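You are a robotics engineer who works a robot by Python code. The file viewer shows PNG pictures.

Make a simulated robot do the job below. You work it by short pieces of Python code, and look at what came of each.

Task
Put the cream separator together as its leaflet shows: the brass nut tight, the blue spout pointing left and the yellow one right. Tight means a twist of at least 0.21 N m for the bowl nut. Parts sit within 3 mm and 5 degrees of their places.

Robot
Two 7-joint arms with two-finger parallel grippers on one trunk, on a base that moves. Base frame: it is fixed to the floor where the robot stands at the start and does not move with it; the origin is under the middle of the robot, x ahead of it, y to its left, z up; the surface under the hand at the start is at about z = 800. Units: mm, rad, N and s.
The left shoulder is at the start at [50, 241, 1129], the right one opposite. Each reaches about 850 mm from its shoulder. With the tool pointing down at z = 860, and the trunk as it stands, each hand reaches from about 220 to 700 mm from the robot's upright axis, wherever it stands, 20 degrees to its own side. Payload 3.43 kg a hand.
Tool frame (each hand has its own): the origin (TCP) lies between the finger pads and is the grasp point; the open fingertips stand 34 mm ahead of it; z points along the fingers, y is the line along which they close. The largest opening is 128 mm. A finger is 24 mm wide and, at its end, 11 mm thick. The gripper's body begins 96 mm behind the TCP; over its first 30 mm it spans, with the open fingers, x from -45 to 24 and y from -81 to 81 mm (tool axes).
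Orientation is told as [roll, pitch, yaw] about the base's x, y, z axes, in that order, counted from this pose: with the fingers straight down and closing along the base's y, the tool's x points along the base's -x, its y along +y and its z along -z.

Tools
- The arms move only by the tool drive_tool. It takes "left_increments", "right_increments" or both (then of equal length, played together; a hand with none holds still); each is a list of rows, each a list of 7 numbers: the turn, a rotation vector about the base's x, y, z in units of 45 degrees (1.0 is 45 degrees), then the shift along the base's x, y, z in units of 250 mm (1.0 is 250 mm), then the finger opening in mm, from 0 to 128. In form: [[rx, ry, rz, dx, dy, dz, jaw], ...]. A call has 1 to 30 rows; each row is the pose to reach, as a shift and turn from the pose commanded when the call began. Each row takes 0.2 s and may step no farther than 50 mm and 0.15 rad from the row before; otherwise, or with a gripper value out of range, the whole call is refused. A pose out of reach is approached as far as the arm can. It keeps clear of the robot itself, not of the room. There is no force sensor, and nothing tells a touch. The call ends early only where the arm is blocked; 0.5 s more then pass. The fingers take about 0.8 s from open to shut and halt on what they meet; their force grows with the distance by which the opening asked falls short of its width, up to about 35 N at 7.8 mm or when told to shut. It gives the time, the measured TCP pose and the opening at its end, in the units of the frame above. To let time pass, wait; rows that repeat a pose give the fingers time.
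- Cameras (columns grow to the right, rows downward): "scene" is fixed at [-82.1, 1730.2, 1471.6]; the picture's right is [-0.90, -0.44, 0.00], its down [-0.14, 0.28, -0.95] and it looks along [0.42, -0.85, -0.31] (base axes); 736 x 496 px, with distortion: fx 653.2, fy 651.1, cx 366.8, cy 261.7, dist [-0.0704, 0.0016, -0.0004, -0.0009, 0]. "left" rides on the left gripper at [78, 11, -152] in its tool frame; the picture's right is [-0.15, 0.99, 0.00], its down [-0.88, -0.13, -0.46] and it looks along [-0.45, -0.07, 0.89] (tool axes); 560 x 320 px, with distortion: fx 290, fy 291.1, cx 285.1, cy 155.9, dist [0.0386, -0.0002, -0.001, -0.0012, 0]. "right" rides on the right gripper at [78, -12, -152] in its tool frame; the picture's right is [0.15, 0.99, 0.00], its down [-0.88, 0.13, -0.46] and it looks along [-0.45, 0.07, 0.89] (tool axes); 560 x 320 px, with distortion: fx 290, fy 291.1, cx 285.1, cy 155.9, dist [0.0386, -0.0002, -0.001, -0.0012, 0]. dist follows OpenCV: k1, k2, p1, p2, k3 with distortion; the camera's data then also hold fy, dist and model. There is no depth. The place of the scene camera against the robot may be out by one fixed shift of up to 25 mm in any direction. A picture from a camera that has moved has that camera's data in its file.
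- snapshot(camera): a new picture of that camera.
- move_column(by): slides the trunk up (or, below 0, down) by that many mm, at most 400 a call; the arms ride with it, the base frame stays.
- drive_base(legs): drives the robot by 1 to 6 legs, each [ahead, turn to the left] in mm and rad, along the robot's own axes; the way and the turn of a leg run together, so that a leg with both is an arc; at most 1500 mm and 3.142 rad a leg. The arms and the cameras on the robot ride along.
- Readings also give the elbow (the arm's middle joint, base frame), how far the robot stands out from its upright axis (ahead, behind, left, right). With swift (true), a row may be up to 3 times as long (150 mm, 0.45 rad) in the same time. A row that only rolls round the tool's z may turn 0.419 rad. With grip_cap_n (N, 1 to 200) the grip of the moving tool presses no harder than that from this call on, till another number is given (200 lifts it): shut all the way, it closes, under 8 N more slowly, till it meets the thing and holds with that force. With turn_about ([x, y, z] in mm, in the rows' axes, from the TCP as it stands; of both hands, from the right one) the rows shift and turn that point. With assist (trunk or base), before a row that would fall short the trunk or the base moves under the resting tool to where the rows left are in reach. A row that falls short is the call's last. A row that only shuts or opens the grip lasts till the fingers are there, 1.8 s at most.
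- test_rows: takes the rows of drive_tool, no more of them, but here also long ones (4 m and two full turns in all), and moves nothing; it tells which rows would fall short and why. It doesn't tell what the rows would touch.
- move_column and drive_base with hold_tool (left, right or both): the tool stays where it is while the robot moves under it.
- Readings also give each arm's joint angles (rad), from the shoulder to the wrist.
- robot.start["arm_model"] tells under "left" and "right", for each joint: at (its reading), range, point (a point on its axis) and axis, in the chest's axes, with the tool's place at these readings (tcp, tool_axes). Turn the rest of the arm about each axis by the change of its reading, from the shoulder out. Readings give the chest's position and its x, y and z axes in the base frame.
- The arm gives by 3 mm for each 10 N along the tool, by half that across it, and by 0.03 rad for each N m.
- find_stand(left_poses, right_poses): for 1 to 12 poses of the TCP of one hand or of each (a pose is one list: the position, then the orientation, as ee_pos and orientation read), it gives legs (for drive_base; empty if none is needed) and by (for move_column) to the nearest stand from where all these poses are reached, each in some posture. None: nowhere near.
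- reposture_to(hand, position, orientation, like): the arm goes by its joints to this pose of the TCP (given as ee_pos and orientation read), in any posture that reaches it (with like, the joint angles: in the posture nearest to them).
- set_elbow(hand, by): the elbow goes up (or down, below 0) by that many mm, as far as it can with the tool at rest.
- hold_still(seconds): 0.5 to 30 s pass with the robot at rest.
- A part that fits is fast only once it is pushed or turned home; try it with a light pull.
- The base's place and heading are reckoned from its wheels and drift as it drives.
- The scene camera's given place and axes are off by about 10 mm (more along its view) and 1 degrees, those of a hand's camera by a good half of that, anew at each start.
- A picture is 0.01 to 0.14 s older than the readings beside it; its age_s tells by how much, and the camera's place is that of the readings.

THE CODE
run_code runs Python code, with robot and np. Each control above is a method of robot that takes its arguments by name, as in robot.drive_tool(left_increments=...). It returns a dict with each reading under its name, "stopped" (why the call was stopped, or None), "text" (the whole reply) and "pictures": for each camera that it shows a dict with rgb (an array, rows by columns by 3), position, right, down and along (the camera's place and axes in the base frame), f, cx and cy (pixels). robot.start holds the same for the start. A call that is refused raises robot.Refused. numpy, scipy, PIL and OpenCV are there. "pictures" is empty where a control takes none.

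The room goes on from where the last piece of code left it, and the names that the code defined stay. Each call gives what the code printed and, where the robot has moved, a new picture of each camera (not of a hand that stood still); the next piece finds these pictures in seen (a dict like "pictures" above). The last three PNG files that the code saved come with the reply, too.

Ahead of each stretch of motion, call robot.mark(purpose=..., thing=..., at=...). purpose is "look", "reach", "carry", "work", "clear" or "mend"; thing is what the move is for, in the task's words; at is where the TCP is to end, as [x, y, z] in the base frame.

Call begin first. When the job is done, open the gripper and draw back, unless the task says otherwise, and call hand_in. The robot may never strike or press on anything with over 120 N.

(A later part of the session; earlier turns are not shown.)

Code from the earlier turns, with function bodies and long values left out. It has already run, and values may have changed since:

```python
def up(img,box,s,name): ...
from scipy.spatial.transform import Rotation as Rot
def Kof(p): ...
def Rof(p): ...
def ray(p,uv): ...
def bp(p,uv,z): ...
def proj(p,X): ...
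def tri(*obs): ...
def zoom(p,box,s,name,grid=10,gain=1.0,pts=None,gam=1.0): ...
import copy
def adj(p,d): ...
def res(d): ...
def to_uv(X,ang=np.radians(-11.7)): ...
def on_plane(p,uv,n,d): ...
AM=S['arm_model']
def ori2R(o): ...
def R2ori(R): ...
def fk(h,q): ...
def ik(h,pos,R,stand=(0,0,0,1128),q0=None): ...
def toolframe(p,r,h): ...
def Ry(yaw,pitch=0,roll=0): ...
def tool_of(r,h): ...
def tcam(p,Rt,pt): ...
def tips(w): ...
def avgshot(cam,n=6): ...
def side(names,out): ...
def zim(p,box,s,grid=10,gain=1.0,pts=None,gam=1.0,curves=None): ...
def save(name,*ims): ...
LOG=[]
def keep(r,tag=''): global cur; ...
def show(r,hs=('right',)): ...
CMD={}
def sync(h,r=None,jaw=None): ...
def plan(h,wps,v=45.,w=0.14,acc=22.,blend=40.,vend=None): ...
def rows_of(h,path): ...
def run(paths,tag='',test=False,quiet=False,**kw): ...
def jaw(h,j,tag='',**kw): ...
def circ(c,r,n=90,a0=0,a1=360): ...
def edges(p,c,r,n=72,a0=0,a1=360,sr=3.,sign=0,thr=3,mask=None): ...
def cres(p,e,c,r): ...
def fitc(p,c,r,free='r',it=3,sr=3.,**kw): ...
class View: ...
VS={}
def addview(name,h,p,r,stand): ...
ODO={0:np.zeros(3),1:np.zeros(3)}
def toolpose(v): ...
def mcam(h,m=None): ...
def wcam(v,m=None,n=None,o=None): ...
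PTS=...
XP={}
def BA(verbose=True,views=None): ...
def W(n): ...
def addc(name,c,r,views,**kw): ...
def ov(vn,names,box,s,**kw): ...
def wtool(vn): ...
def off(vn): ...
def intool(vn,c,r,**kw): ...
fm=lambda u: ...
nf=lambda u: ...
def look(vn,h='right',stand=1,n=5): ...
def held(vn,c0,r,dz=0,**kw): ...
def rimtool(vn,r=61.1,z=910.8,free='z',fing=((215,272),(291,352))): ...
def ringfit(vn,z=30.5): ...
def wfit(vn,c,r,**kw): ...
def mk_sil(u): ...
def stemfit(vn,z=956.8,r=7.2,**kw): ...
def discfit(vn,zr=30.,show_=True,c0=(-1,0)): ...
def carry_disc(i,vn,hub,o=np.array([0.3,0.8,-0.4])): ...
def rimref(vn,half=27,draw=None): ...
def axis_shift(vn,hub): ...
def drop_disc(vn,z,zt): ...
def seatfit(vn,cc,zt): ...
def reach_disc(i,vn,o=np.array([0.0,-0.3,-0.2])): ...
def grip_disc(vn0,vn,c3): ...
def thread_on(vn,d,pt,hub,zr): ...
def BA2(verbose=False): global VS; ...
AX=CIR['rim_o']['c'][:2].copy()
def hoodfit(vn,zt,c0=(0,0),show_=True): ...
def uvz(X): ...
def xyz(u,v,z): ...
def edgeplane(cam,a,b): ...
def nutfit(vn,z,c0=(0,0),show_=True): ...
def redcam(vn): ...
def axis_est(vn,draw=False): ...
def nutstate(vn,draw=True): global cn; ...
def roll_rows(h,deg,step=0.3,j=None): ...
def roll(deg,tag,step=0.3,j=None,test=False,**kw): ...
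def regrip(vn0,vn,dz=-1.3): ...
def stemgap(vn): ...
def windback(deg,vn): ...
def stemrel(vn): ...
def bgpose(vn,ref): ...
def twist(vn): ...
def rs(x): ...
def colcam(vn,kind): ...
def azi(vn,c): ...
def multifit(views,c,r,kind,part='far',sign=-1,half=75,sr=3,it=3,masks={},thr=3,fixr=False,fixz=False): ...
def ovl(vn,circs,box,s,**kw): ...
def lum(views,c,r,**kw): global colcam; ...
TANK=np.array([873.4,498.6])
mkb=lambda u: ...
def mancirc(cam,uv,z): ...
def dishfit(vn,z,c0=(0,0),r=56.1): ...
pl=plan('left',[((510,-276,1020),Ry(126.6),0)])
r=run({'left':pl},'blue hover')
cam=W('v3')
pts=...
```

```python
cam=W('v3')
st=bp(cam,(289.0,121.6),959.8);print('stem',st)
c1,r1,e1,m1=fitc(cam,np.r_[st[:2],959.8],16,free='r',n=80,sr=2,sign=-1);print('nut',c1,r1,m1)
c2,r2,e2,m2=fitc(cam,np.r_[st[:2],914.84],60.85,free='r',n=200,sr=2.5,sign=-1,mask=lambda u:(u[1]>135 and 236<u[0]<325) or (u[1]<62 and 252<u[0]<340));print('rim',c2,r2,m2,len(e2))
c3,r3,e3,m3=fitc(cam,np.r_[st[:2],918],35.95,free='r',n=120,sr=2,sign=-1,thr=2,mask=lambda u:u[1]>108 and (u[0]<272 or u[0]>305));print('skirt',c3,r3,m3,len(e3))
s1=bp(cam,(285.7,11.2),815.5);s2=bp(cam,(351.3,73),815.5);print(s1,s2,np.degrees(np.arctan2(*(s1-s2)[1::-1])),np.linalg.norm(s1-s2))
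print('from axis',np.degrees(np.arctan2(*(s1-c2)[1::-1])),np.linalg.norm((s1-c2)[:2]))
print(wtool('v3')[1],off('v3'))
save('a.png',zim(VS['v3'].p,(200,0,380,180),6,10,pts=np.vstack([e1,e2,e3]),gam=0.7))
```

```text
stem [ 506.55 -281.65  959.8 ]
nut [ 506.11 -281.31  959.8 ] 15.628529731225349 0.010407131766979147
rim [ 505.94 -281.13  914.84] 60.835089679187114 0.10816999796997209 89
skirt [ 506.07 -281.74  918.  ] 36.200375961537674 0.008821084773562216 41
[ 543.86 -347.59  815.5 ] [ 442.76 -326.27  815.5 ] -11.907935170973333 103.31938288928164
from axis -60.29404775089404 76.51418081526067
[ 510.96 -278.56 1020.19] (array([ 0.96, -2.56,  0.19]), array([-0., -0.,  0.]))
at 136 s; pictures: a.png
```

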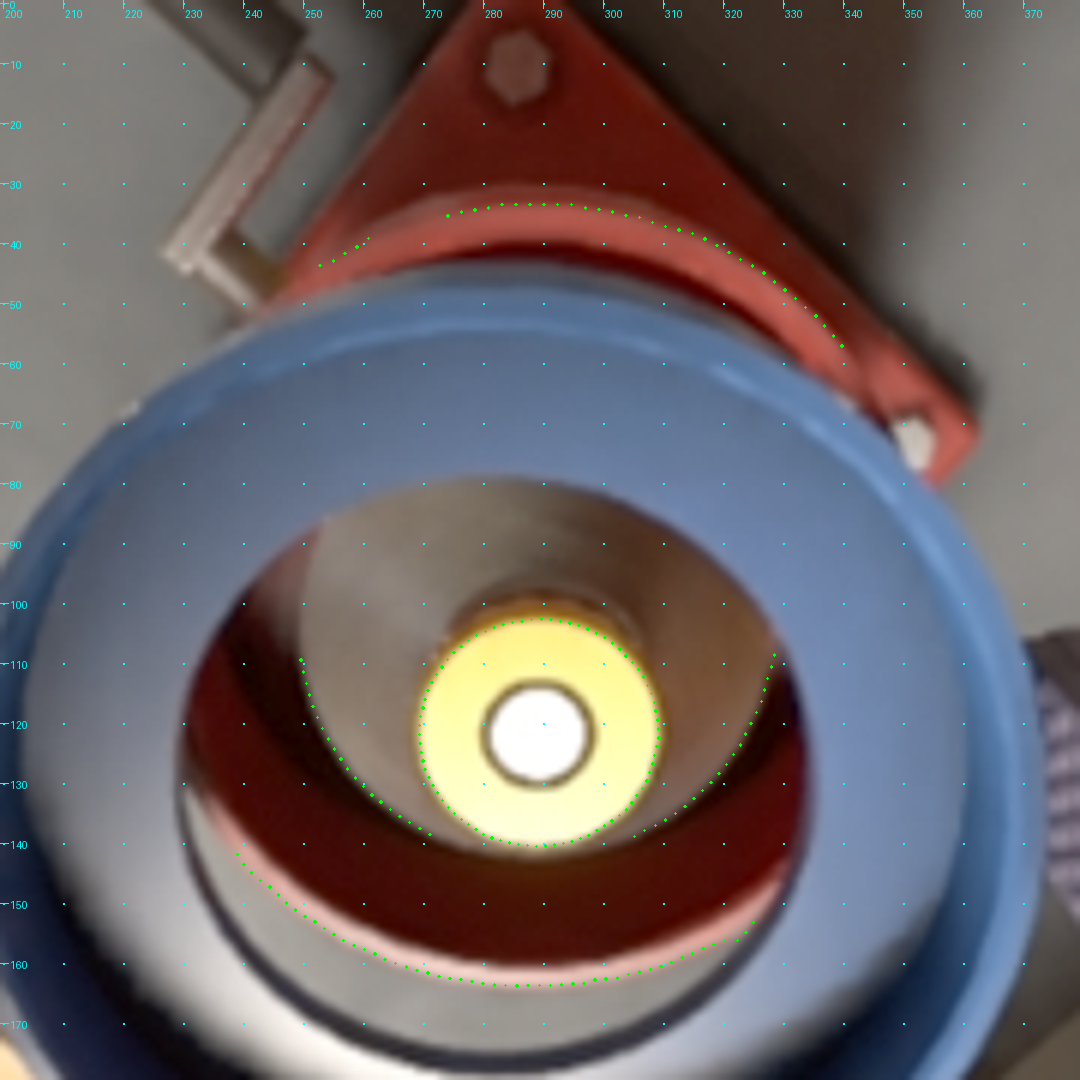

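```python
AXB=np.array([506.0,-281.3])
robot.mark(purpose='carry',thing='blue spout',at=[506,-281,957])
pl=plan('left',[((505.7,-280.3,1000),Ry(126.8),0,20),((505.7,-280.3,972),None,0,14)],blend=12)
r=run({'left':pl},'blue lower')
look('v4','left',2);cam=W('v4')
c1,r1,e1,m1=fitc(cam,np.r_[AXB,959.8],15.63,free='r',n=80,sr=5,sign=-1);print('nut',c1,r1,m1)
print(wtool('v4')[1],off('v4'))
pts=np.vstack([e1,proj(cam,circ((*c1[:2],914.84),60.85)),proj(cam,circ((*c1[:2],918),36,40))])
save('a.png',zim(VS['v4'].p,(170,10,400,240),5,10,pts=pts,gam=0.7))
```

```text
t 137.6 stopped None base [160.0, 15.3, -0.448] chest [161.2, 20.3, 1113.6]
left [506.7, -281.5, 971.6] [-0.002, 0.0, 2.21] 120.1 q [2.014, -0.223, -1.869, 1.1, -1.002, 1.442, 0.738] elb [519.1, 13.5, 1234.1]
  meas-cmd left [ 1.  -1.2 -0.4] [0.0012, -0.0016, -0.0031]
nut [ 506.23 -280.78  959.8 ] 15.675941205661191 0.0949150909702983
[ 506.53 -281.46  972.43] (array([ 0.83, -1.16,  0.43]), array([-0., -0., -0.]))
at 138 s; pictures: scene, left, a.png
```

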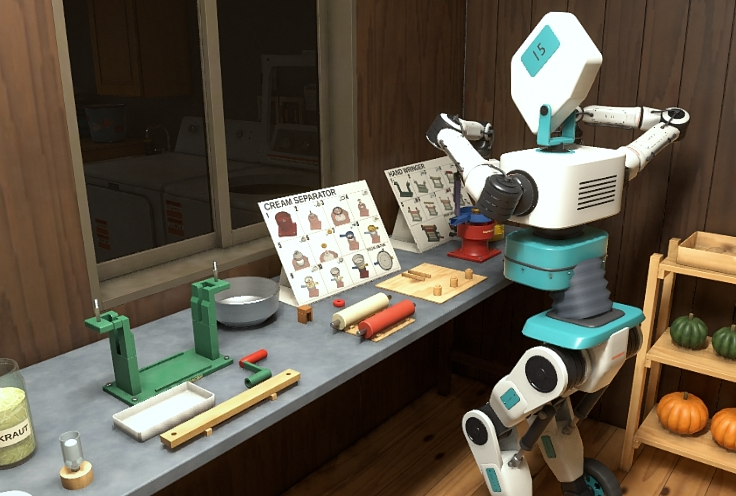

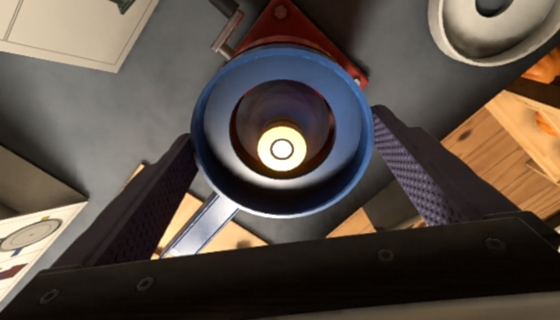

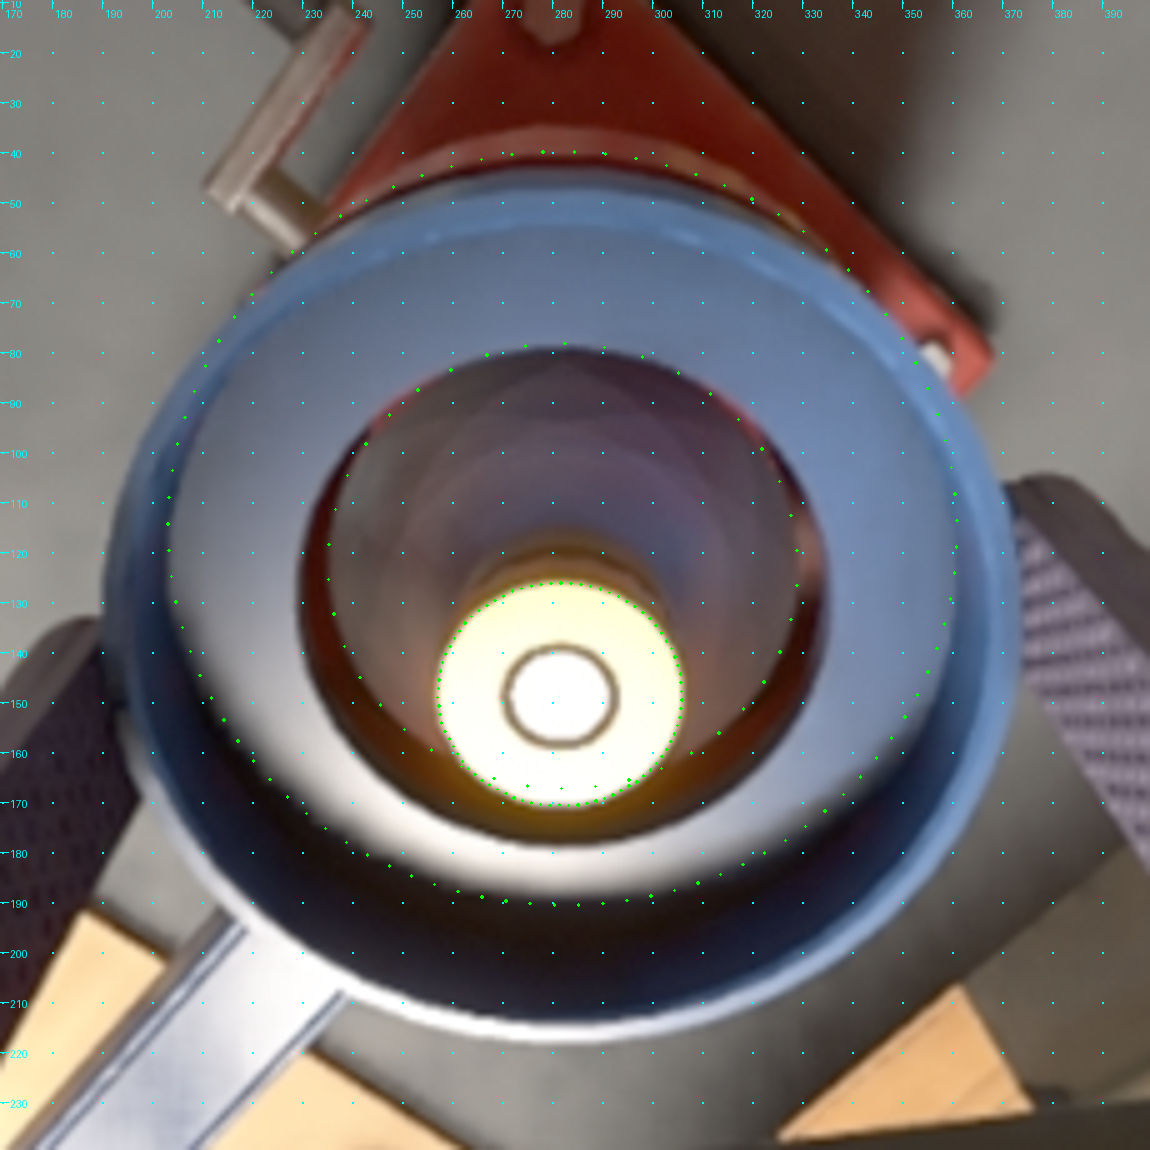

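```python
pl=plan('left',[((505.7,-280.0,952.5),None,0,7)])
r=run({'left':pl},'blue seat');print(r['chest axes'])
look('v5','left',2);cam=W('v5')
c1,r1,e1,m1=fitc(cam,np.r_[AXB,959.8],15.63,free='r',n=80,sr=5,sign=-1);print('nut',c1,r1,m1)
print(wtool('v5')[1],off('v5'))
save('a.png',zim(VS['v4'].p,(180,20,390,230),3,10,gam=0.7),zim(VS['v5'].p,(180,20,390,230),3,10,gam=0.7))
```

```text
t 138.6 stopped None base [160.0, 15.4, -0.448] chest [161.0, 20.6, 1113.8]
left [506.4, -280.3, 956.5] [0.002, 0.002, 2.209] 120.1 q [1.99, -0.22, -1.885, 1.119, -1.018, 1.41, 0.747] elb [522.7, 19.5, 1226.4]
  meas-cmd left [ 0.7 -0.3  4. ] [-0.0028, 0.0004, -0.0041]
[[0.9002, -0.4355, 0.0004], [0.4355, 0.9002, -0.0002], [-0.0003, 0.0003, 1.0]]
nut [ 506.59 -280.65  959.8 ] 15.587989207733624 0.09833421463732386
[ 506.69 -280.72  957.15] (array([ 0.99, -0.72,  4.65]), array([-0.,  0., -0.]))
at 139 s; pictures: scene, left, a.png
```

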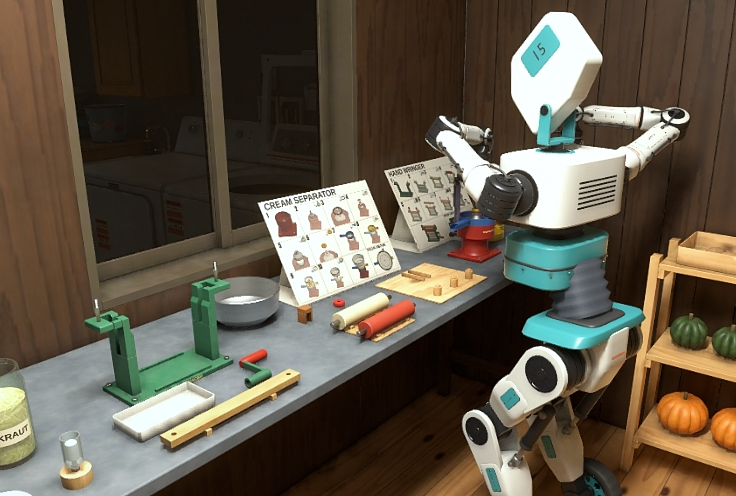

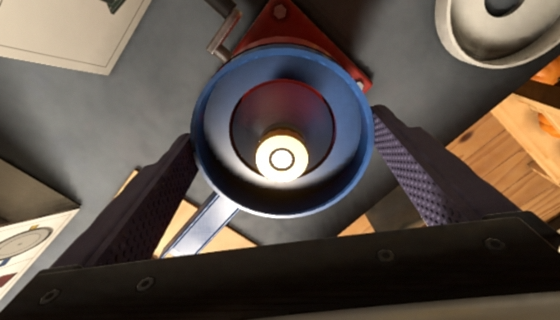

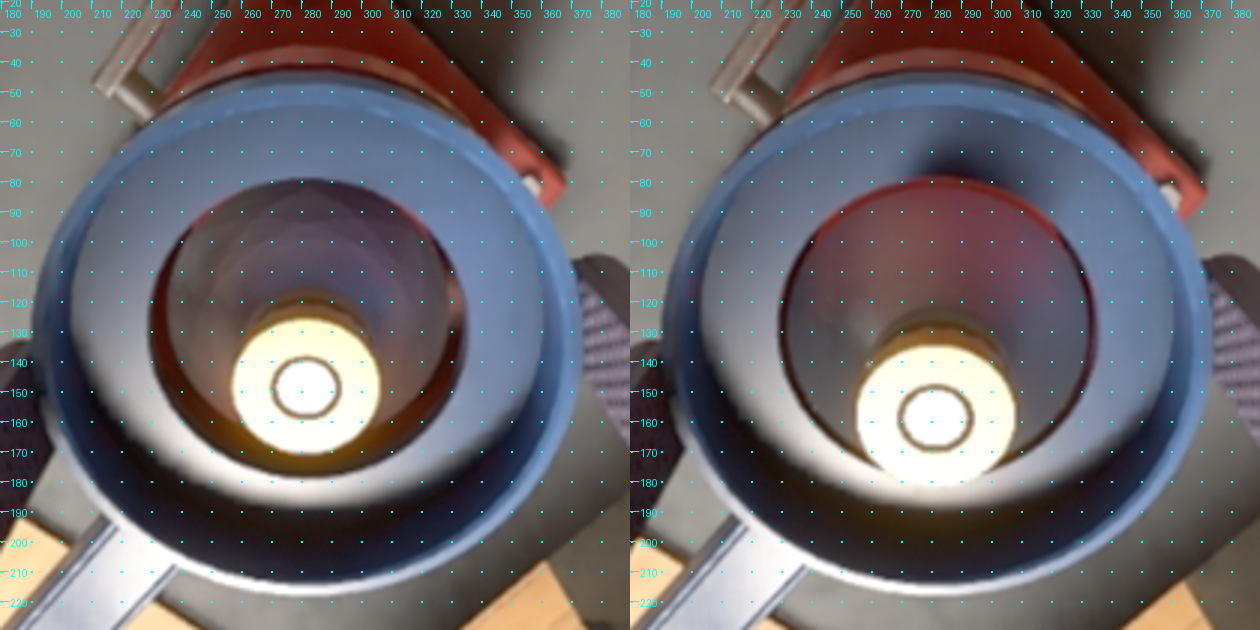

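```python
p=avgshot('scene',8)
save('a.png',zim(p,(430,185,520,270),11,10,gam=0.8))
for k in ['v4','v5']:
    c,rr,e,m=intool(k,(0,0,41),38,free='r',n=120,sr=3,sign=1,mask=lambda u:u[1]<160);print(k,c,rr,m,len(e))
```

```text
v4 [-1.35 -0.04 41.  ] 38.86488006904351 0.09077460808799703 83
v5 [-1.45 -0.11 41.  ] 38.82585124514071 0.10241756460497324 73
at 139 s; pictures: a.png
```

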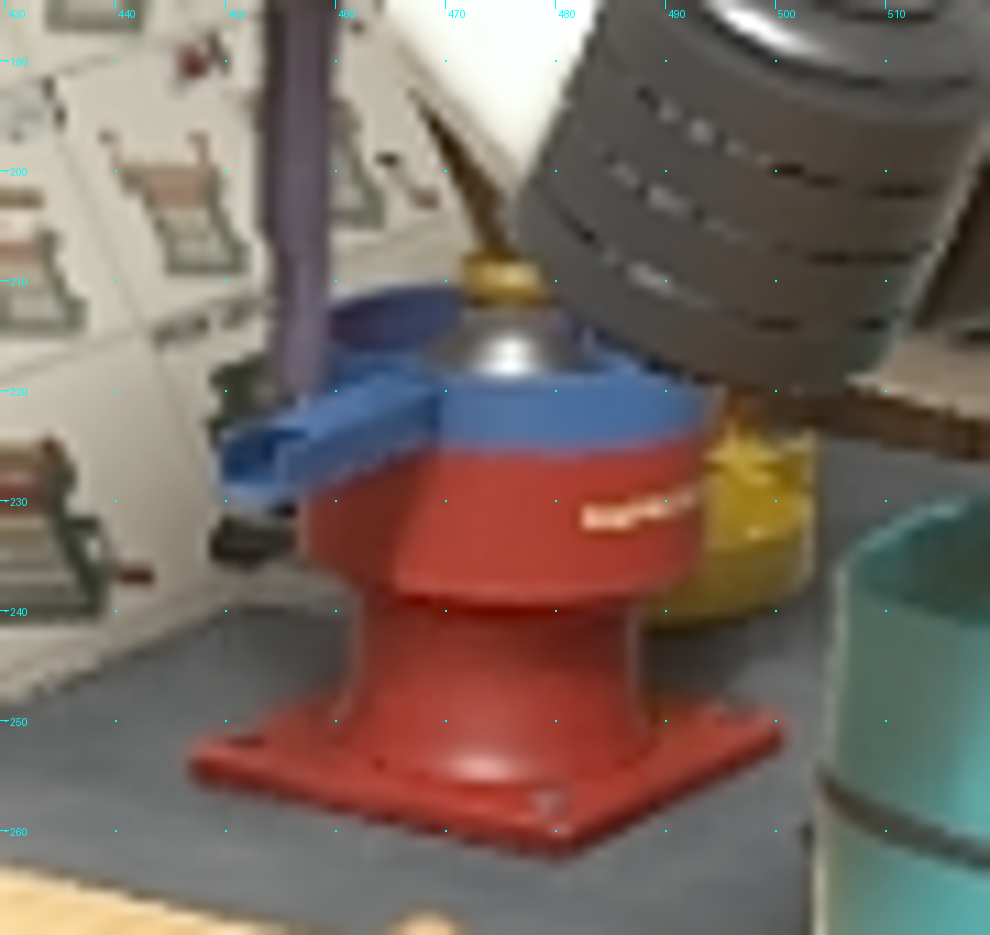

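```python
np.set_printoptions(precision=2,suppress=True)
ql=np.array(cur['left_joint angles']);qr=np.array(cur['right_joint angles'])
for th in [-0.2,0,0.234,0.4]:
    for az in [200,215]:
        g=np.array(TANK[:2])+96*np.array([np.cos(np.radians(az)),np.sin(np.radians(az))])
        q,e=ik('left',(g[0],g[1],877),Ry(az-90),(162,20,th,1113),np.array([1.65,0.85,-1.84,1.0,-1.41,1.42,-1.2]));print(th,az,g,q,round(e,1))
YB=np.array([529.2,-499.6]);WB=np.array([370.1,-456.2])
for nm,P in [('yel',(*YB,848)),('hous',(*AXB,980)),('hous',(*AXB,1045)),('wht',(*WB,846))]:
    q,e=ik('right',P,Ry(-147),(161,20,-0.45,1113),qr);print(nm,q,round(e,1))
pR=plan('right',[((470,-490,960),Ry(-155),128),((*YB,880),Ry(-147),128,30)],blend=80)
run({'right':pR},test=True)
```

```text
-0.2 200 [783.19 465.77] [ 1.71  1.02 -1.85  0.89 -1.41  1.5  -1.17] 0.0
-0.2 215 [794.76 443.54] [ 1.71  0.96 -1.85  0.86 -1.4   1.49 -0.88] 0.0
0 200 [783.19 465.77] [ 1.62  0.52 -1.8   0.37 -1.36  1.53 -1.38] 0.0
0 215 [794.76 443.54] [ 1.6   0.41 -1.8   0.23 -1.36  1.55 -1.15] 0.1
0.234 200 [783.19 465.77] [ 1.58  0.14 -1.71  0.13 -1.44  1.48 -1.46] 37.9
0.234 215 [794.76 443.54] [ 1.58  0.1  -1.71  0.13 -1.43  1.47 -1.16] 41.7
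0.4 200 [783.19 465.77] [ 1.58 -0.04 -1.74  0.13 -1.42  1.41 -1.45] 69.5
0.4 215 [794.76 443.54] [ 1.58 -0.08 -1.75  0.13 -1.4   1.4  -1.15] 73.5
yel [-1.15  2.57  0.68  1.28 -0.99  1.11 -0.62] 0.0
hous [-1.15  2.57  1.37  1.77 -1.22  1.53  0.12] 5.3
hous [-1.15  2.57  1.56  1.69 -1.19  1.72  0.12] 9.8
wht [-0.7   2.25  0.32  2.01 -1.25  0.94 -0.34] 0.0
12 rows: every row is in reach
at 139 s; pictures: scene
```

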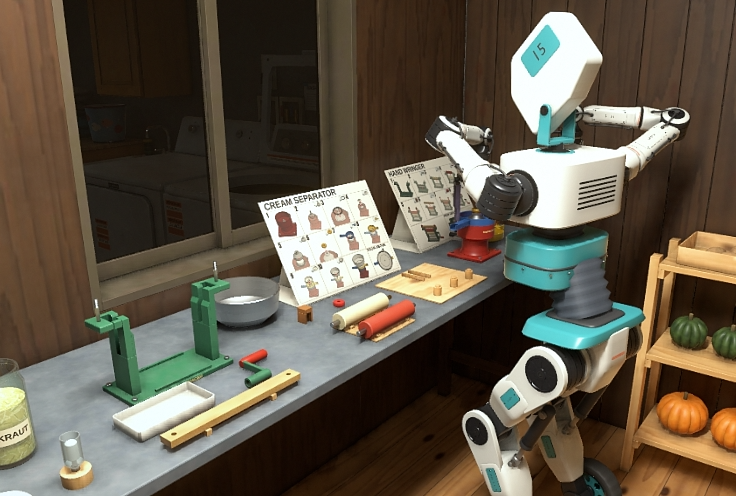

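```python
seq=[((470,-490,960),-155),((*YB,848),-147),((*YB,1000),-147),((*AXB,1030),-147),((*AXB,980),-147),((*AXB,1040),-147),((*WB,1000),-147),((*WB,846),-147),((*WB,1040),-147),((*AXB,1040),-147),((*AXB,1000),-147),((*AXB,1060),-147)]
print(robot.test_rows(right_increments=rows_of('right',[(np.array(p,float),Ry(y),128) for p,y in seq]))['text'])
print(AM['right']['at'],AM['left']['at'],AM['right']['range'])
ST=(161,20,-0.45,1113)
for nm,P in [('yel',(*YB,848)),('hous',(*AXB,980)),('hous',(*AXB,1045)),('wht',(*WB,846))]:
    q,e=ik('right',P,Ry(-147),ST,np.array([1.8,0.5,1.8,1.4,-1.2,1.5,0]));print(nm,q,round(e,1))
    q,e=ik('right',P,Ry(-147),ST,np.array(AM['right']['at']));print(nm,q,round(e,1))
for az in [200,215,230]:
    g=np.array(TANK[:2])+96*np.array([np.cos(np.radians(az)),np.sin(np.radians(az))])
    q,e=ik('left',(g[0],g[1],877),Ry(az-90),ST,np.array([1.65,0.85,-1.84,1.0,-1.41,1.42,-1.2]));print(az,g,q,round(e,1))
for t,r in LOG[::6]: print(t,r.get('right_joint angles'),r.get('right_elbow'))
```

```text
right hand would fall short: row 4, 5, 6, 7, 10, 11, 12 (row 4: the arm would meet the other arm; short by 108.0 mm and 0.0 rad; no clear posture reaches the last pose from here; it does with the base 100.0 mm ahead and 0.0 to the left and the trunk moved by -150.0; with assist the robot looks for a place from which the rows are in reach)
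[2.26963, 0.66846, -1.53938, 1.56539, -0.9821, 2.00992, -2.1005] [1.99194, 0.42638, -1.40045, 1.23761, -1.29469, 2.00992, -2.23402] [[-1.15192, 2.96706], [-0.40143, 2.56563], [-2.56563, 2.56563], [0.03491, 2.51327], [-2.86234, 2.86234], [-2.00713, 2.00713], [-3.00197, 3.00197]]
yel [ 1.98 -0.3   2.43  1.28  0.91  1.06 -1.66] 0.0
yel [ 1.74  0.73 -1.95  1.28 -1.37  1.35 -0.52] 0.0
hous [ 2.31 -0.4   2.57  1.3   0.8   1.5  -1.45] 122.7
hous [ 2.17  0.5  -2.01  1.75 -1.08  1.38  0.06] 0.0
hous [ 2.41 -0.4   2.57  1.18  0.74  1.66 -1.35] 111.5
hous [ 2.31  0.47 -2.02  1.65 -0.93  1.47 -0.02] 0.0
wht [ 2.29 -0.3   2.57  2.01  1.03  0.73 -2.13] 0.0
wht [ 1.79  1.24 -1.93  2.01 -1.57  1.4  -0.26] 0.0
200 [783.19 465.77] [ 1.76  1.5  -1.78  1.14 -1.55  1.56 -1.13] 0.0
215 [794.76 443.54] [ 1.76  1.45 -1.8   1.14 -1.53  1.55 -0.82] 0.0
230 [811.69 425.06] [ 1.76  1.38 -1.82  1.09 -1.51  1.53 -0.54] 0.0
start [2.269, 0.668, -1.539, 1.566, -0.983, 2.011, -2.101] [245.0, -419.6, 1296.8]
over_peg [2.274, 1.644, -1.915, 2.367, -1.344, 1.85, -1.939] [339.9, -504.5, 1122.2]
ring_over [2.168, 1.658, -1.901, 2.382, -1.412, 1.785, -2.248] [335.6, -507.5, 1120.2]
grip_d1 [1.916, 0.513, -2.094, 2.4, -1.62, 1.117, -0.887] [556.6, -277.2, 1214.8]
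Wr [2.276, 1.634, -1.89, 2.347, -1.323, 1.871, -1.941] [340.6, -503.6, 1122.1]
a3 [2.248, 1.655, -1.904, 2.382, -1.354, 1.843, -1.934] [333.6, -507.0, 1118.3]
b5 [2.211, 1.686, -1.976, 2.398, -1.443, 1.778, -1.96] [326.4, -506.8, 1114.4]
n5 [2.26, 1.623, -1.82, 2.346, -1.279, 1.906, -2.868] [345.7, -505.9, 1127.9]
n11 [1.766, 1.628, -1.342, 2.349, -1.274, 1.88, -2.88] [335.3, -506.3, 1128.7]
n17 [1.134, 1.641, -0.702, 2.335, -1.241, 1.854, -2.889] [332.5, -506.1, 1128.8]
n23 [0.93, 1.648, -0.506, 2.339, -1.239, 1.84, -0.654] [336.7, -505.7, 1134.1]
blue lift [0.419, 2.004, -0.033, 2.265, -1.011, 1.614, 0.297] [297.9, -483.7, 1239.2]
at 139 s; pictures: scene
```

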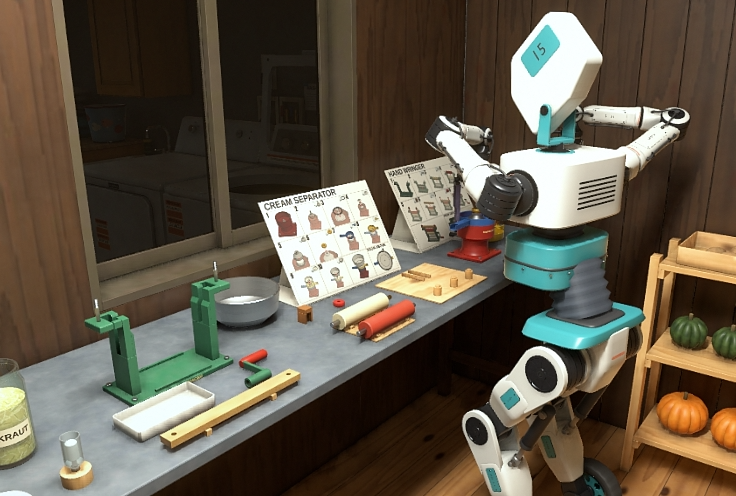

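```python
def fkw(h,q,st=ST):
    a,b,c=fk(h,q);Rz=Rot.from_euler('z',st[2]).as_matrix();return Rz@a+[st[0],st[1],st[3]],Rz@b,c
for P in [(*YB,960),(*YB,900),(400,-470,1000)]:
    q1,e=ik('right',P,Ry(-147),ST,np.array([1.74,0.73,-1.95,1.28,-1.37,1.35,-0.52]));print(P,q1,e)
    for s in np.linspace(0,1,9):
        p,R,_=fkw('right',qr+(q1-qr)*s);print('   ',np.round(p),np.round(np.degrees(R2ori(R))),np.round(uvz(p)))
```

```text
(np.float64(529.2), np.float64(-499.6), 960) [ 1.92  0.72 -1.9   1.25 -1.3   1.57 -0.54] 0.0003080152279948783
    [ 247. -429. 1028.] [  0.   0. 172.] [ 331. -368. 1028.]
    [ 269. -452. 1015.] [ -9.   6. 171.] [ 358. -385. 1015.]
    [ 300. -466.  995.] [-17.  10. 172.] [ 391. -393.  995.]
    [ 338. -471.  971.] [-23.  13. 176.] [ 429. -390.  971.]
    [ 382. -467.  950.] [ -25.   15. -178.] [ 472. -377.  950.]
    [ 426. -460.  934.] [ -23.   15. -170.] [ 513. -360.  934.]
    [ 467. -458.  926.] [ -18.   13. -161.] [ 552. -350.  926.]
    [ 501. -470.  932.] [ -10.    8. -153.] [ 589. -354.  932.]
    [ 529. -500.  960.] [   0.    0. -147.] [ 622. -378.  960.]
(np.float64(529.2), np.float64(-499.6), 900) [ 1.82  0.73 -1.93  1.28 -1.34  1.45 -0.52] 0.00012051466891276289
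    [ 247. -429. 1028.] [  0.   0. 172.] [ 331. -368. 1028.]
    [ 271. -451. 1011.] [ -9.   6. 171.] [ 359. -384. 1011.]
    [ 302. -465.  986.] [-17.  10. 172.] [ 392. -392.  986.]
    [ 340. -469.  957.] [-23.  13. 175.] [ 431. -388.  957.]
    [ 383. -465.  929.] [ -25.   14. -179.] [ 472. -374.  929.]
    [ 426. -457.  905.] [ -23.   14. -172.] [ 513. -357.  905.]
    [ 466. -454.  888.] [ -18.   12. -163.] [ 550. -347.  888.]
    [ 500. -467.  883.] [ -10.    8. -154.] [ 586. -352.  883.]
    [ 529. -500.  900.] [   0.    0. -147.] [ 622. -378.  900.]
(400, -470, 1000) [ 2.11  1.11 -1.86  1.81 -1.29  1.71 -0.34] 0.001178716611187529
    [ 247. -429. 1028.] [  0.   0. 172.] [ 331. -368. 1028.]
    [ 253. -443. 1018.] [ -6.   4. 172.] [ 341. -380. 1018.]
    [ 268. -450. 1005.] [-11.   7. 175.] [ 356. -383. 1005.]
    [ 289. -451.  992.] [-14.  10. 179.] [ 377. -380.  992.]
    [ 315. -448.  982.] [ -15.   12. -174.] [ 402. -371.  982.]
    [ 342. -444.  977.] [ -14.   12. -167.] [ 428. -362.  977.]
    [ 367. -444.  977.] [ -11.   10. -159.] [ 452. -357.  977.]
    [ 387. -451.  984.] [  -6.    6. -152.] [ 473. -360.  984.]
    [ 400. -470. 1000.] [  -0.   -0. -147.] [ 490. -376. 1000.]
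at 139 s; pictures: none, as the robot has not moved
```

```python
import copy
sv=copy.deepcopy(CMD)
CMD['left']['p']=np.array([505.7,-280.0,956.3]);CMD['left']['j']=128
pl=plan('left',[((506,-280.5,1012),None,128,25),((590,110,1020),Ry(120),70),((780,454,948),Ry(115),44)],blend=[14,150])
CMD=sv
for p,R,j in pl: print(np.round(p),round(np.degrees(R2ori(R)[2])),round(j),np.round(uvz(p)))
run({'left':pl},test=True)
```

```text
[ 506. -280.  967.] 127 128 [ 553. -168.  967.]
[ 506. -280.  991.] 127 128 [ 553. -168.  991.]
[ 508. -271. 1012.] 127 128 [ 554. -159. 1012.]
[ 515. -238. 1013.] 126 122 [ 554. -125. 1013.]
[ 524. -195. 1014.] 125 115 [ 554.  -80. 1014.]
[ 534. -151. 1015.] 125 109 [ 554.  -36. 1015.]
[ 543. -108. 1016.] 124 102 [ 554.    8. 1016.]
[ 552.  -65. 1016.] 123 96 [ 554.   53. 1016.]
[ 562.  -21. 1017.] 122 89 [ 554.   97. 1017.]
[ 573.   22. 1017.] 122 83 [ 555.  141. 1017.]
[ 586.   64. 1015.] 121 76 [ 559.  185. 1015.]
[ 600.  106. 1012.] 120 70 [ 565.  229. 1012.]
[ 616.  147. 1008.] 119 67 [ 572.  273. 1008.]
[ 635.  187. 1003.] 119 64 [ 581.  316. 1003.]
[654. 226. 996.] 118 61 [592. 358. 996.]
[675. 264. 988.] 118 58 [605. 400. 988.]
[696. 303. 980.] 117 55 [617. 442. 980.]
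[718. 341. 972.] 117 53 [630. 484. 972.]
[739. 379. 964.] 116 50 [643. 525. 964.]
[760. 417. 956.] 116 47 [655. 567. 956.]
[775. 445. 950.] 115 45 [664. 597. 950.]
[780. 454. 948.] 115 44 [668. 607. 948.]
22 rows: every row is in reach
at 139 s; pictures: scene
```

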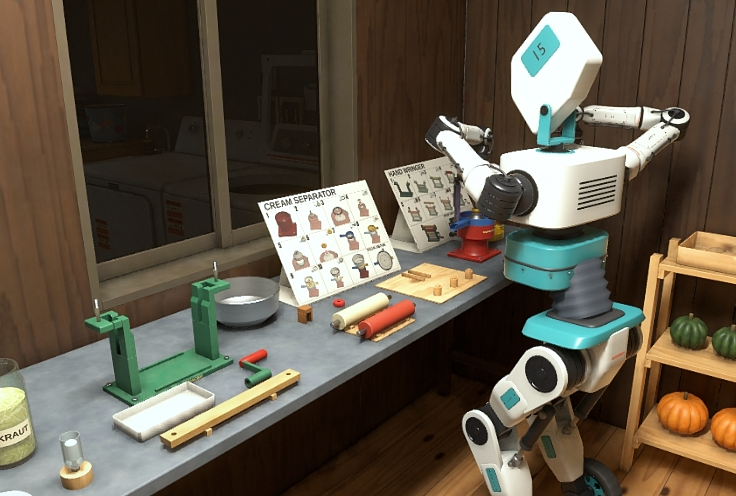

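```python
robot.mark(purpose='clear',thing='blue spout',at=[506,-280,1012])
p=np.array([505.7,-280.0,956.3]);Rc=CMD['left']['R']
r=run({'left':[(p,Rc,0),(p,Rc,128)]},'blue release')
look('v6','left',2)
save('a.png',zim(VS['v5'].p,(150,20,410,270),3,10,gam=0.7),zim(VS['v6'].p,(150,20,410,270),3,10,gam=0.7))
```

```text
t 139.5 stopped None base [160.0, 15.4, -0.448] chest [161.2, 20.3, 1113.6]
left [507.5, -282.4, 957.1] [0.004, 0.002, 2.209] 127.9 q [1.991, -0.22, -1.885, 1.114, -1.018, 1.414, 0.744] elb [522.7, 19.5, 1226.4]
  meas-cmd left [ 1.8 -2.4  0.8] [-0.004, 0.002, -0.0041]
at 140 s; pictures: scene, left, a.png
```

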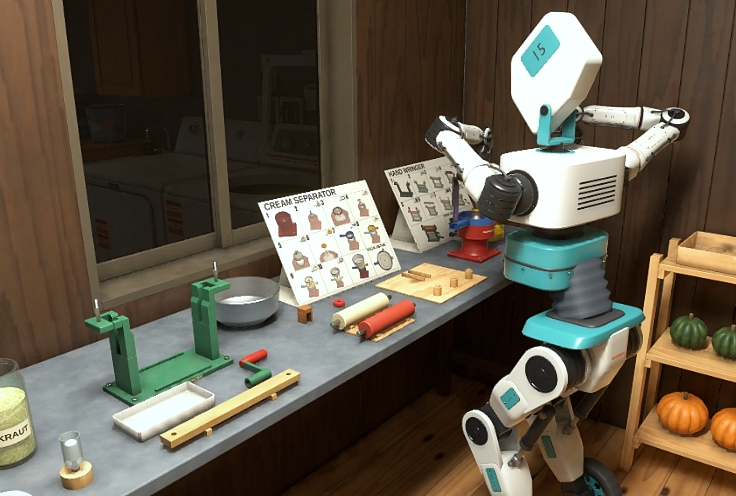

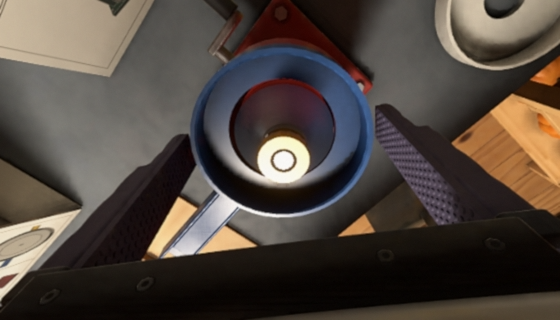

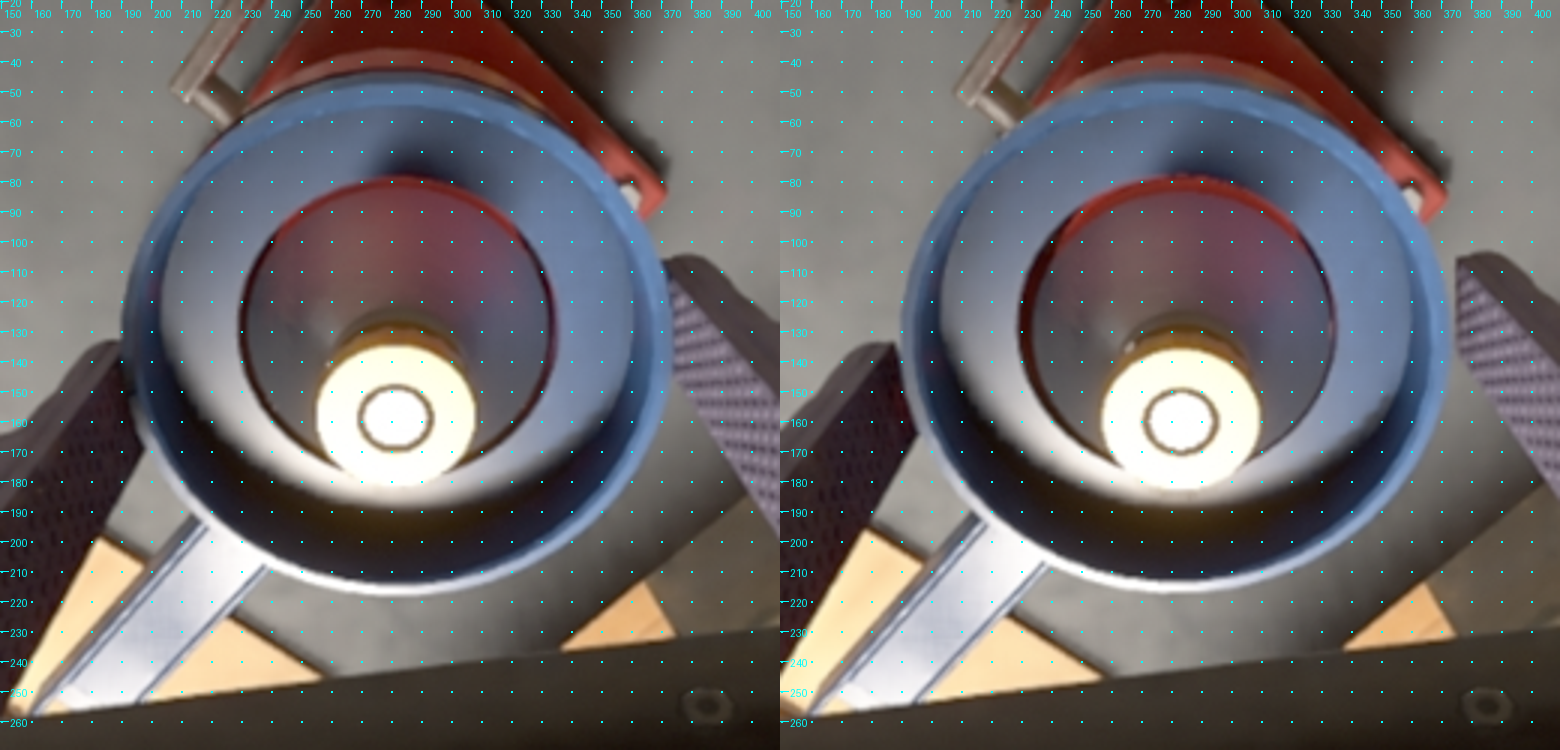

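```python
cam=W('v6')
c1,r1,e1,m1=fitc(cam,np.r_[AXB,959.8],15.63,free='r',n=80,sr=4,sign=-1);print('nut',c1,r1,m1)
for k in ['v5','v6']:
    c,rr,e,m=intool(k,(0,0,41),38.8,free='r',n=120,sr=3,sign=1,mask=lambda u:u[1]<160);Rt,pt=wtool(k);print(k,c,rr,pt+Rt@c)
pl=plan('left',[((506.3,-280.2,1012),None,128,25),((590,110,1020),Ry(120),70),((780,454,948),Ry(115),44)],blend=[14,150])
robot.mark(purpose='reach',thing='tank',at=[780,454,880])
r=run({'left':pl},'left to tank',grip_cap_n=200)
look('t1','left',2)
cam=W('t1');TB=np.array(TANK[:2])+[-6.3,-4.2]
save('a.png',zim(VS['t1'].p,(0,0,560,320),2,20,pts=proj(cam,circ((*TB,881),96)),gam=0.8))
```

```text
nut [ 506.37 -281.15  959.8 ] 15.56777685577997 0.09252340836816164
v5 [-1.44 -0.1  41.  ] 38.823226004412845 [ 505.89 -279.57  916.14]
v6 [-0.99 -0.23 41.  ] 38.69721910375587 [ 507.27 -280.68  916.31]
t 144.5 stopped None base [160.0, 15.4, -0.448] chest [161.2, 20.3, 1113.6]
left [780.2, 453.9, 948.8] [-0.001, -0.001, 2.007] 44.0 q [2.283, 1.473, -2.128, 1.169, -1.571, 1.737, -1.007] elb [483.6, 474.5, 1137.2]
  meas-cmd left [ 0.2 -0.1  0.8] [0.0013, -0.0005, -0.0001]
at 144 s; pictures: scene, left, a.png
```

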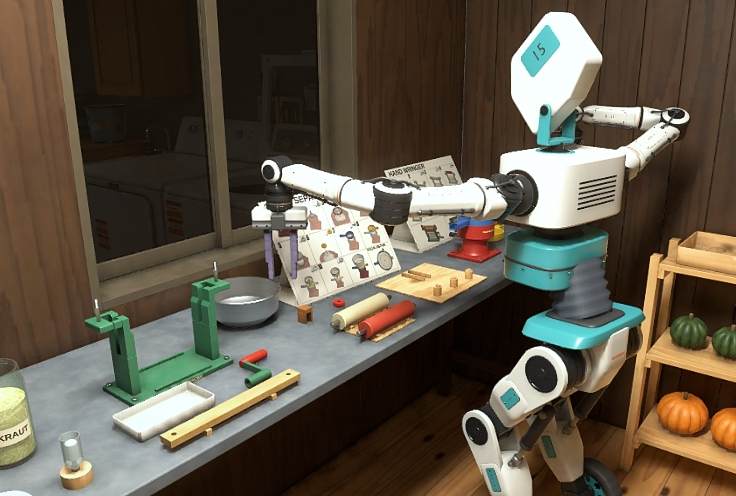

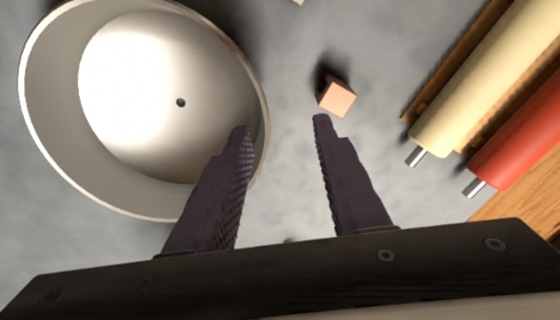

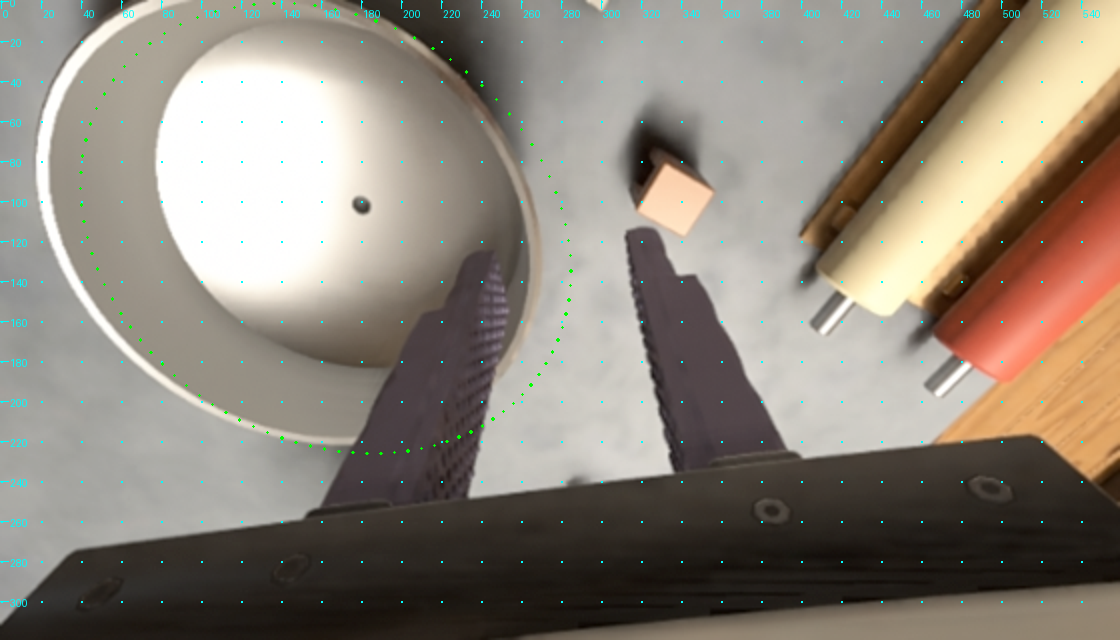

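```python
print(cur['right_ee_pos'],cur['right_joint angles'],CMD['right'])
print(robot.test_rows(right_increments=rows_of('right',[(np.array(p,float),Ry(y),128) for p,y in seq]))['text'])
```

```text
[247.7, -429.6, 1028.0] [0.415, 2.004, -0.03, 2.264, -1.011, 1.614, 0.298] {'p': array([ 247.8, -429.8, 1028.1]), 'R': array([[ 0.99, -0.14,  0.  ],
       [-0.14, -0.99, -0.01],
       [ 0.  ,  0.  , -1.  ]]), 'j': 46}
right hand would fall short: row 4, 5, 6, 10, 11, 12 (row 4: joint 1, 2 at its end (1 is at the shoulder); short by 12.0 mm and 0.0 rad; another posture of the arm reaches the last pose; with assist the robot looks for a place from which the rows are in reach)
at 144 s; pictures: scene
```

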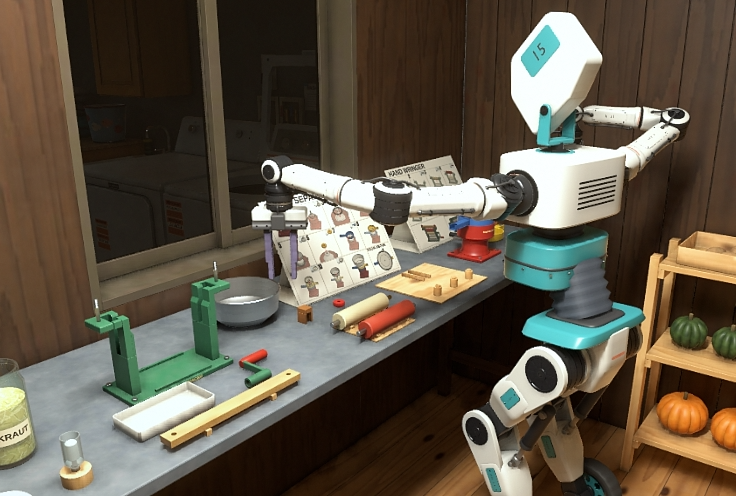

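```python
P=(520,-500,975)
q1,e=ik('right',P,Ry(-147),ST,np.array([1.9,0.72,-1.9,1.28,-1.3,1.55,-0.52]));print(q1,e)
body=np.array([[0,23,34],[0,-23,34],[-45,81,-96],[24,81,-96],[-45,-81,-96],[24,-81,-96],[105,-12,-140],[0,0,-300]])
for s in np.linspace(0,1,11):
    p,R,J=fkw('right',qr+(q1-qr)*s);B=p+body@R.T
    Rz=Rot.from_euler('z',ST[2]).as_matrix();Jw=J@Rz.T+[ST[0],ST[1],ST[3]]
    print(np.round(p),'min z',round(B[:,2].min()),'min d housing',round(np.linalg.norm(B[:,:2]-AXB,axis=1).min()),'min v',round(min(uvz(b)[1] for b in B)),'max u',round(max(uvz(b)[0] for b in B)),'elbow',np.round(uvz(Jw[3])))
```

```text
[ 1.95  0.74 -1.89  1.28 -1.29  1.6  -0.53] 6.163390290779914e-05
[ 247. -429. 1028.] min z 994 min d housing 214 min v -451 max u 435 elbow [  45. -458. 1240.]
[ 263. -447. 1019.] min z 983 min d housing 240 min v -478 max u 444 elbow [  44. -474. 1199.]
[ 284. -461. 1005.] min z 967 min d housing 242 min v -496 max u 459 elbow [  55. -486. 1161.]
[ 311. -469.  989.] min z 950 min d housing 237 min v -507 max u 482 elbow [  77. -496. 1130.]
[ 343. -470.  972.] min z 933 min d housing 220 min v -513 max u 511 elbow [ 109. -501. 1107.]
[ 377. -467.  957.] min z 918 min d housing 196 min v -514 max u 544 elbow [ 147. -503. 1095.]
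[ 412. -462.  945.] min z 907 min d housing 173 min v -501 max u 578 elbow [ 188. -500. 1094.]
[ 445. -459.  939.] min z 900 min d housing 158 min v -479 max u 610 elbow [ 228. -492. 1105.]
[ 474. -462.  939.] min z 901 min d housing 140 min v -470 max u 637 elbow [ 265. -479. 1128.]
[ 500. -476.  950.] min z 913 min d housing 133 min v -466 max u 660 elbow [ 296. -460. 1159.]
[ 520. -500.  975.] min z 941 min d housing 138 min v -469 max u 688 elbow [ 318. -436. 1197.]
at 144 s; pictures: none, as the robot has not moved
```

```python
robot.mark(purpose='reach',thing='yellow spout',at=[529,-500,847])
r=keep(robot.reposture_to(hand='right',position=[float(x) for x in P],orientation=[0.0,0.0,float(np.radians(-147))],like=[float(x) for x in q1]),'right to yellow');show(r,('left','right'))
CMD['right']={'p':np.array(P,float),'R':Ry(-147),'j':46};cur['cmd']=copy.deepcopy(CMD)
look('y1','right',2);cam=W('y1')
save('a.png',zim(VS['y1'].p,(0,0,560,320),2,20,pts=np.vstack([proj(cam,circ((*YB,827),60)),proj(cam,circ((*WB,825.5),60)),proj(cam,circ((*AXB,937),60))]),gam=0.8))
```

```text
t 148.1 stopped None base [160.0, 15.3, -0.448] chest [162.5, 20.0, 1113.3]
left [780.4, 455.3, 948.9] [-0.003, -0.001, 2.007] 44.0 q [2.222, 1.475, -2.061, 1.169, -1.58, 1.738, -1.007] elb [485.2, 471.1, 1135.0]
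right [521.2, -500.8, 975.0] [0.0, 0.002, -2.568] 46.8 q [1.951, 0.745, -1.888, 1.278, -1.288, 1.599, -0.532] elb [221.2, -493.9, 1199.6]
at 148 s; pictures: scene, right, a.png
```

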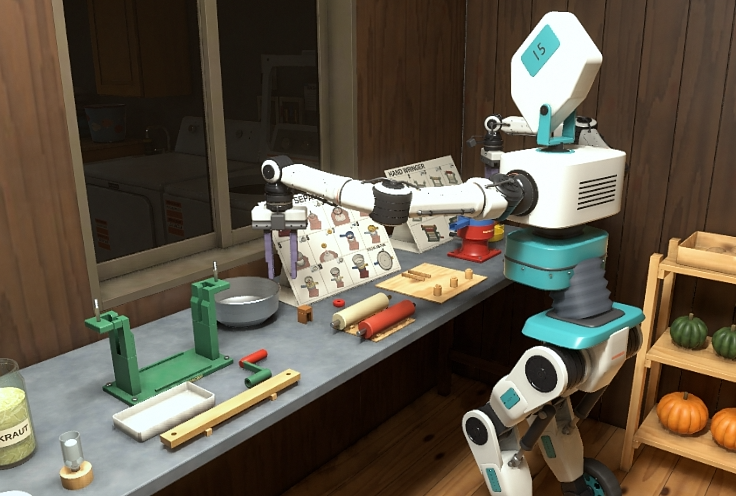

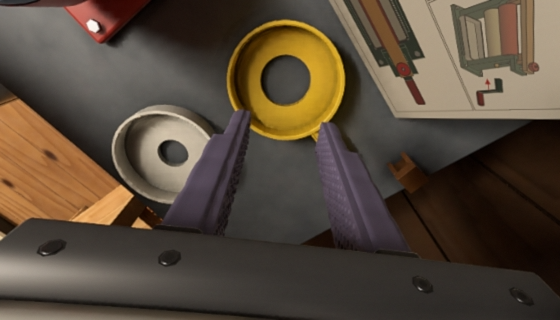

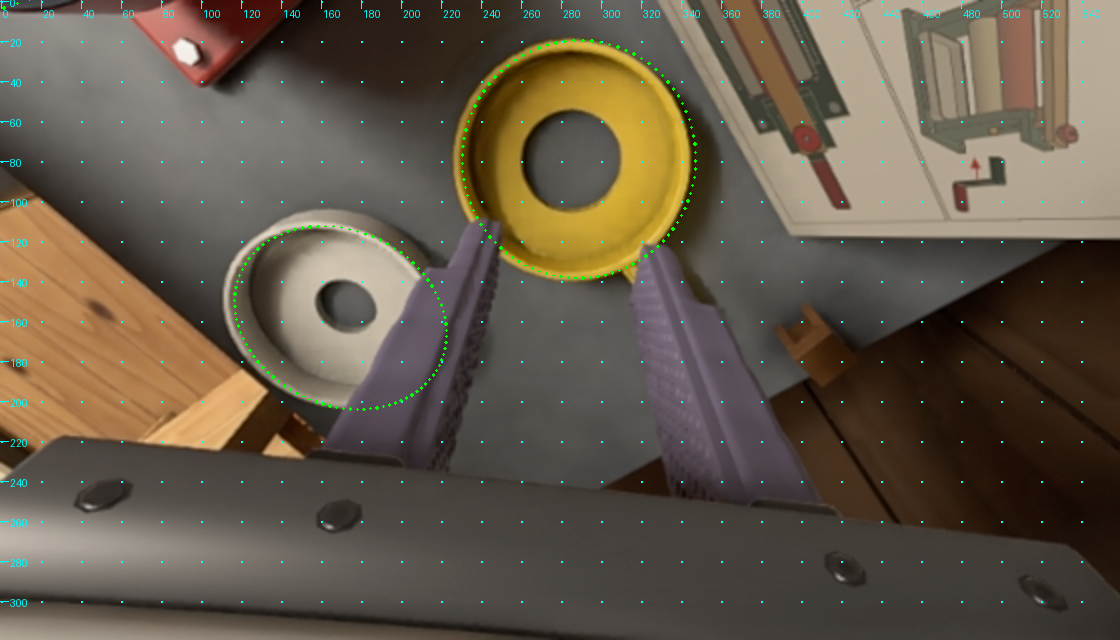

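```python
cam=W('y1')
c0=bp(cam,(285.5,79),827)
mk=lambda u: not(u[1]>105 and (u[0]<252 or u[0]>306))
for z in [825,828,831]:
    c,rr,e,m=fitc(cam,np.r_[c0[:2],z],60.5,free='r',n=120,sr=3,sign=-1,mask=lambda u:mk(u) and u[1]>45);print(z,c,rr,m,len(e))
ch,rh,eh,mh=fitc(cam,np.r_[c0[:2],807],27,free='r',n=90,sr=4,sign=1);print('hole',ch,rh,mh)
print('screw',bp(cam,(92.5,26),815.5))
save('a.png',zim(VS['y1'].p,(215,10,360,150),7,10,pts=np.vstack([e,eh]),gam=0.8))
save('b.png',zim(VS['y1'].p,(100,95,230,215),7,10,gam=0.9))
```

```text
825 [ 525.87 -497.59  825.  ] 61.08523461847007 0.09166922387642273 60
828 [ 526.38 -497.12  828.  ] 60.48434488304985 0.0919264253860395 60
831 [ 526.9  -496.65  831.  ] 59.878299681348786 0.09142842358743627 60
hole [ 526.17 -496.85  807.  ] 27.491466296688227 0.19382185495888649
screw [ 442.71 -322.81  815.5 ]
at 148 s; pictures: a.png, b.png
```

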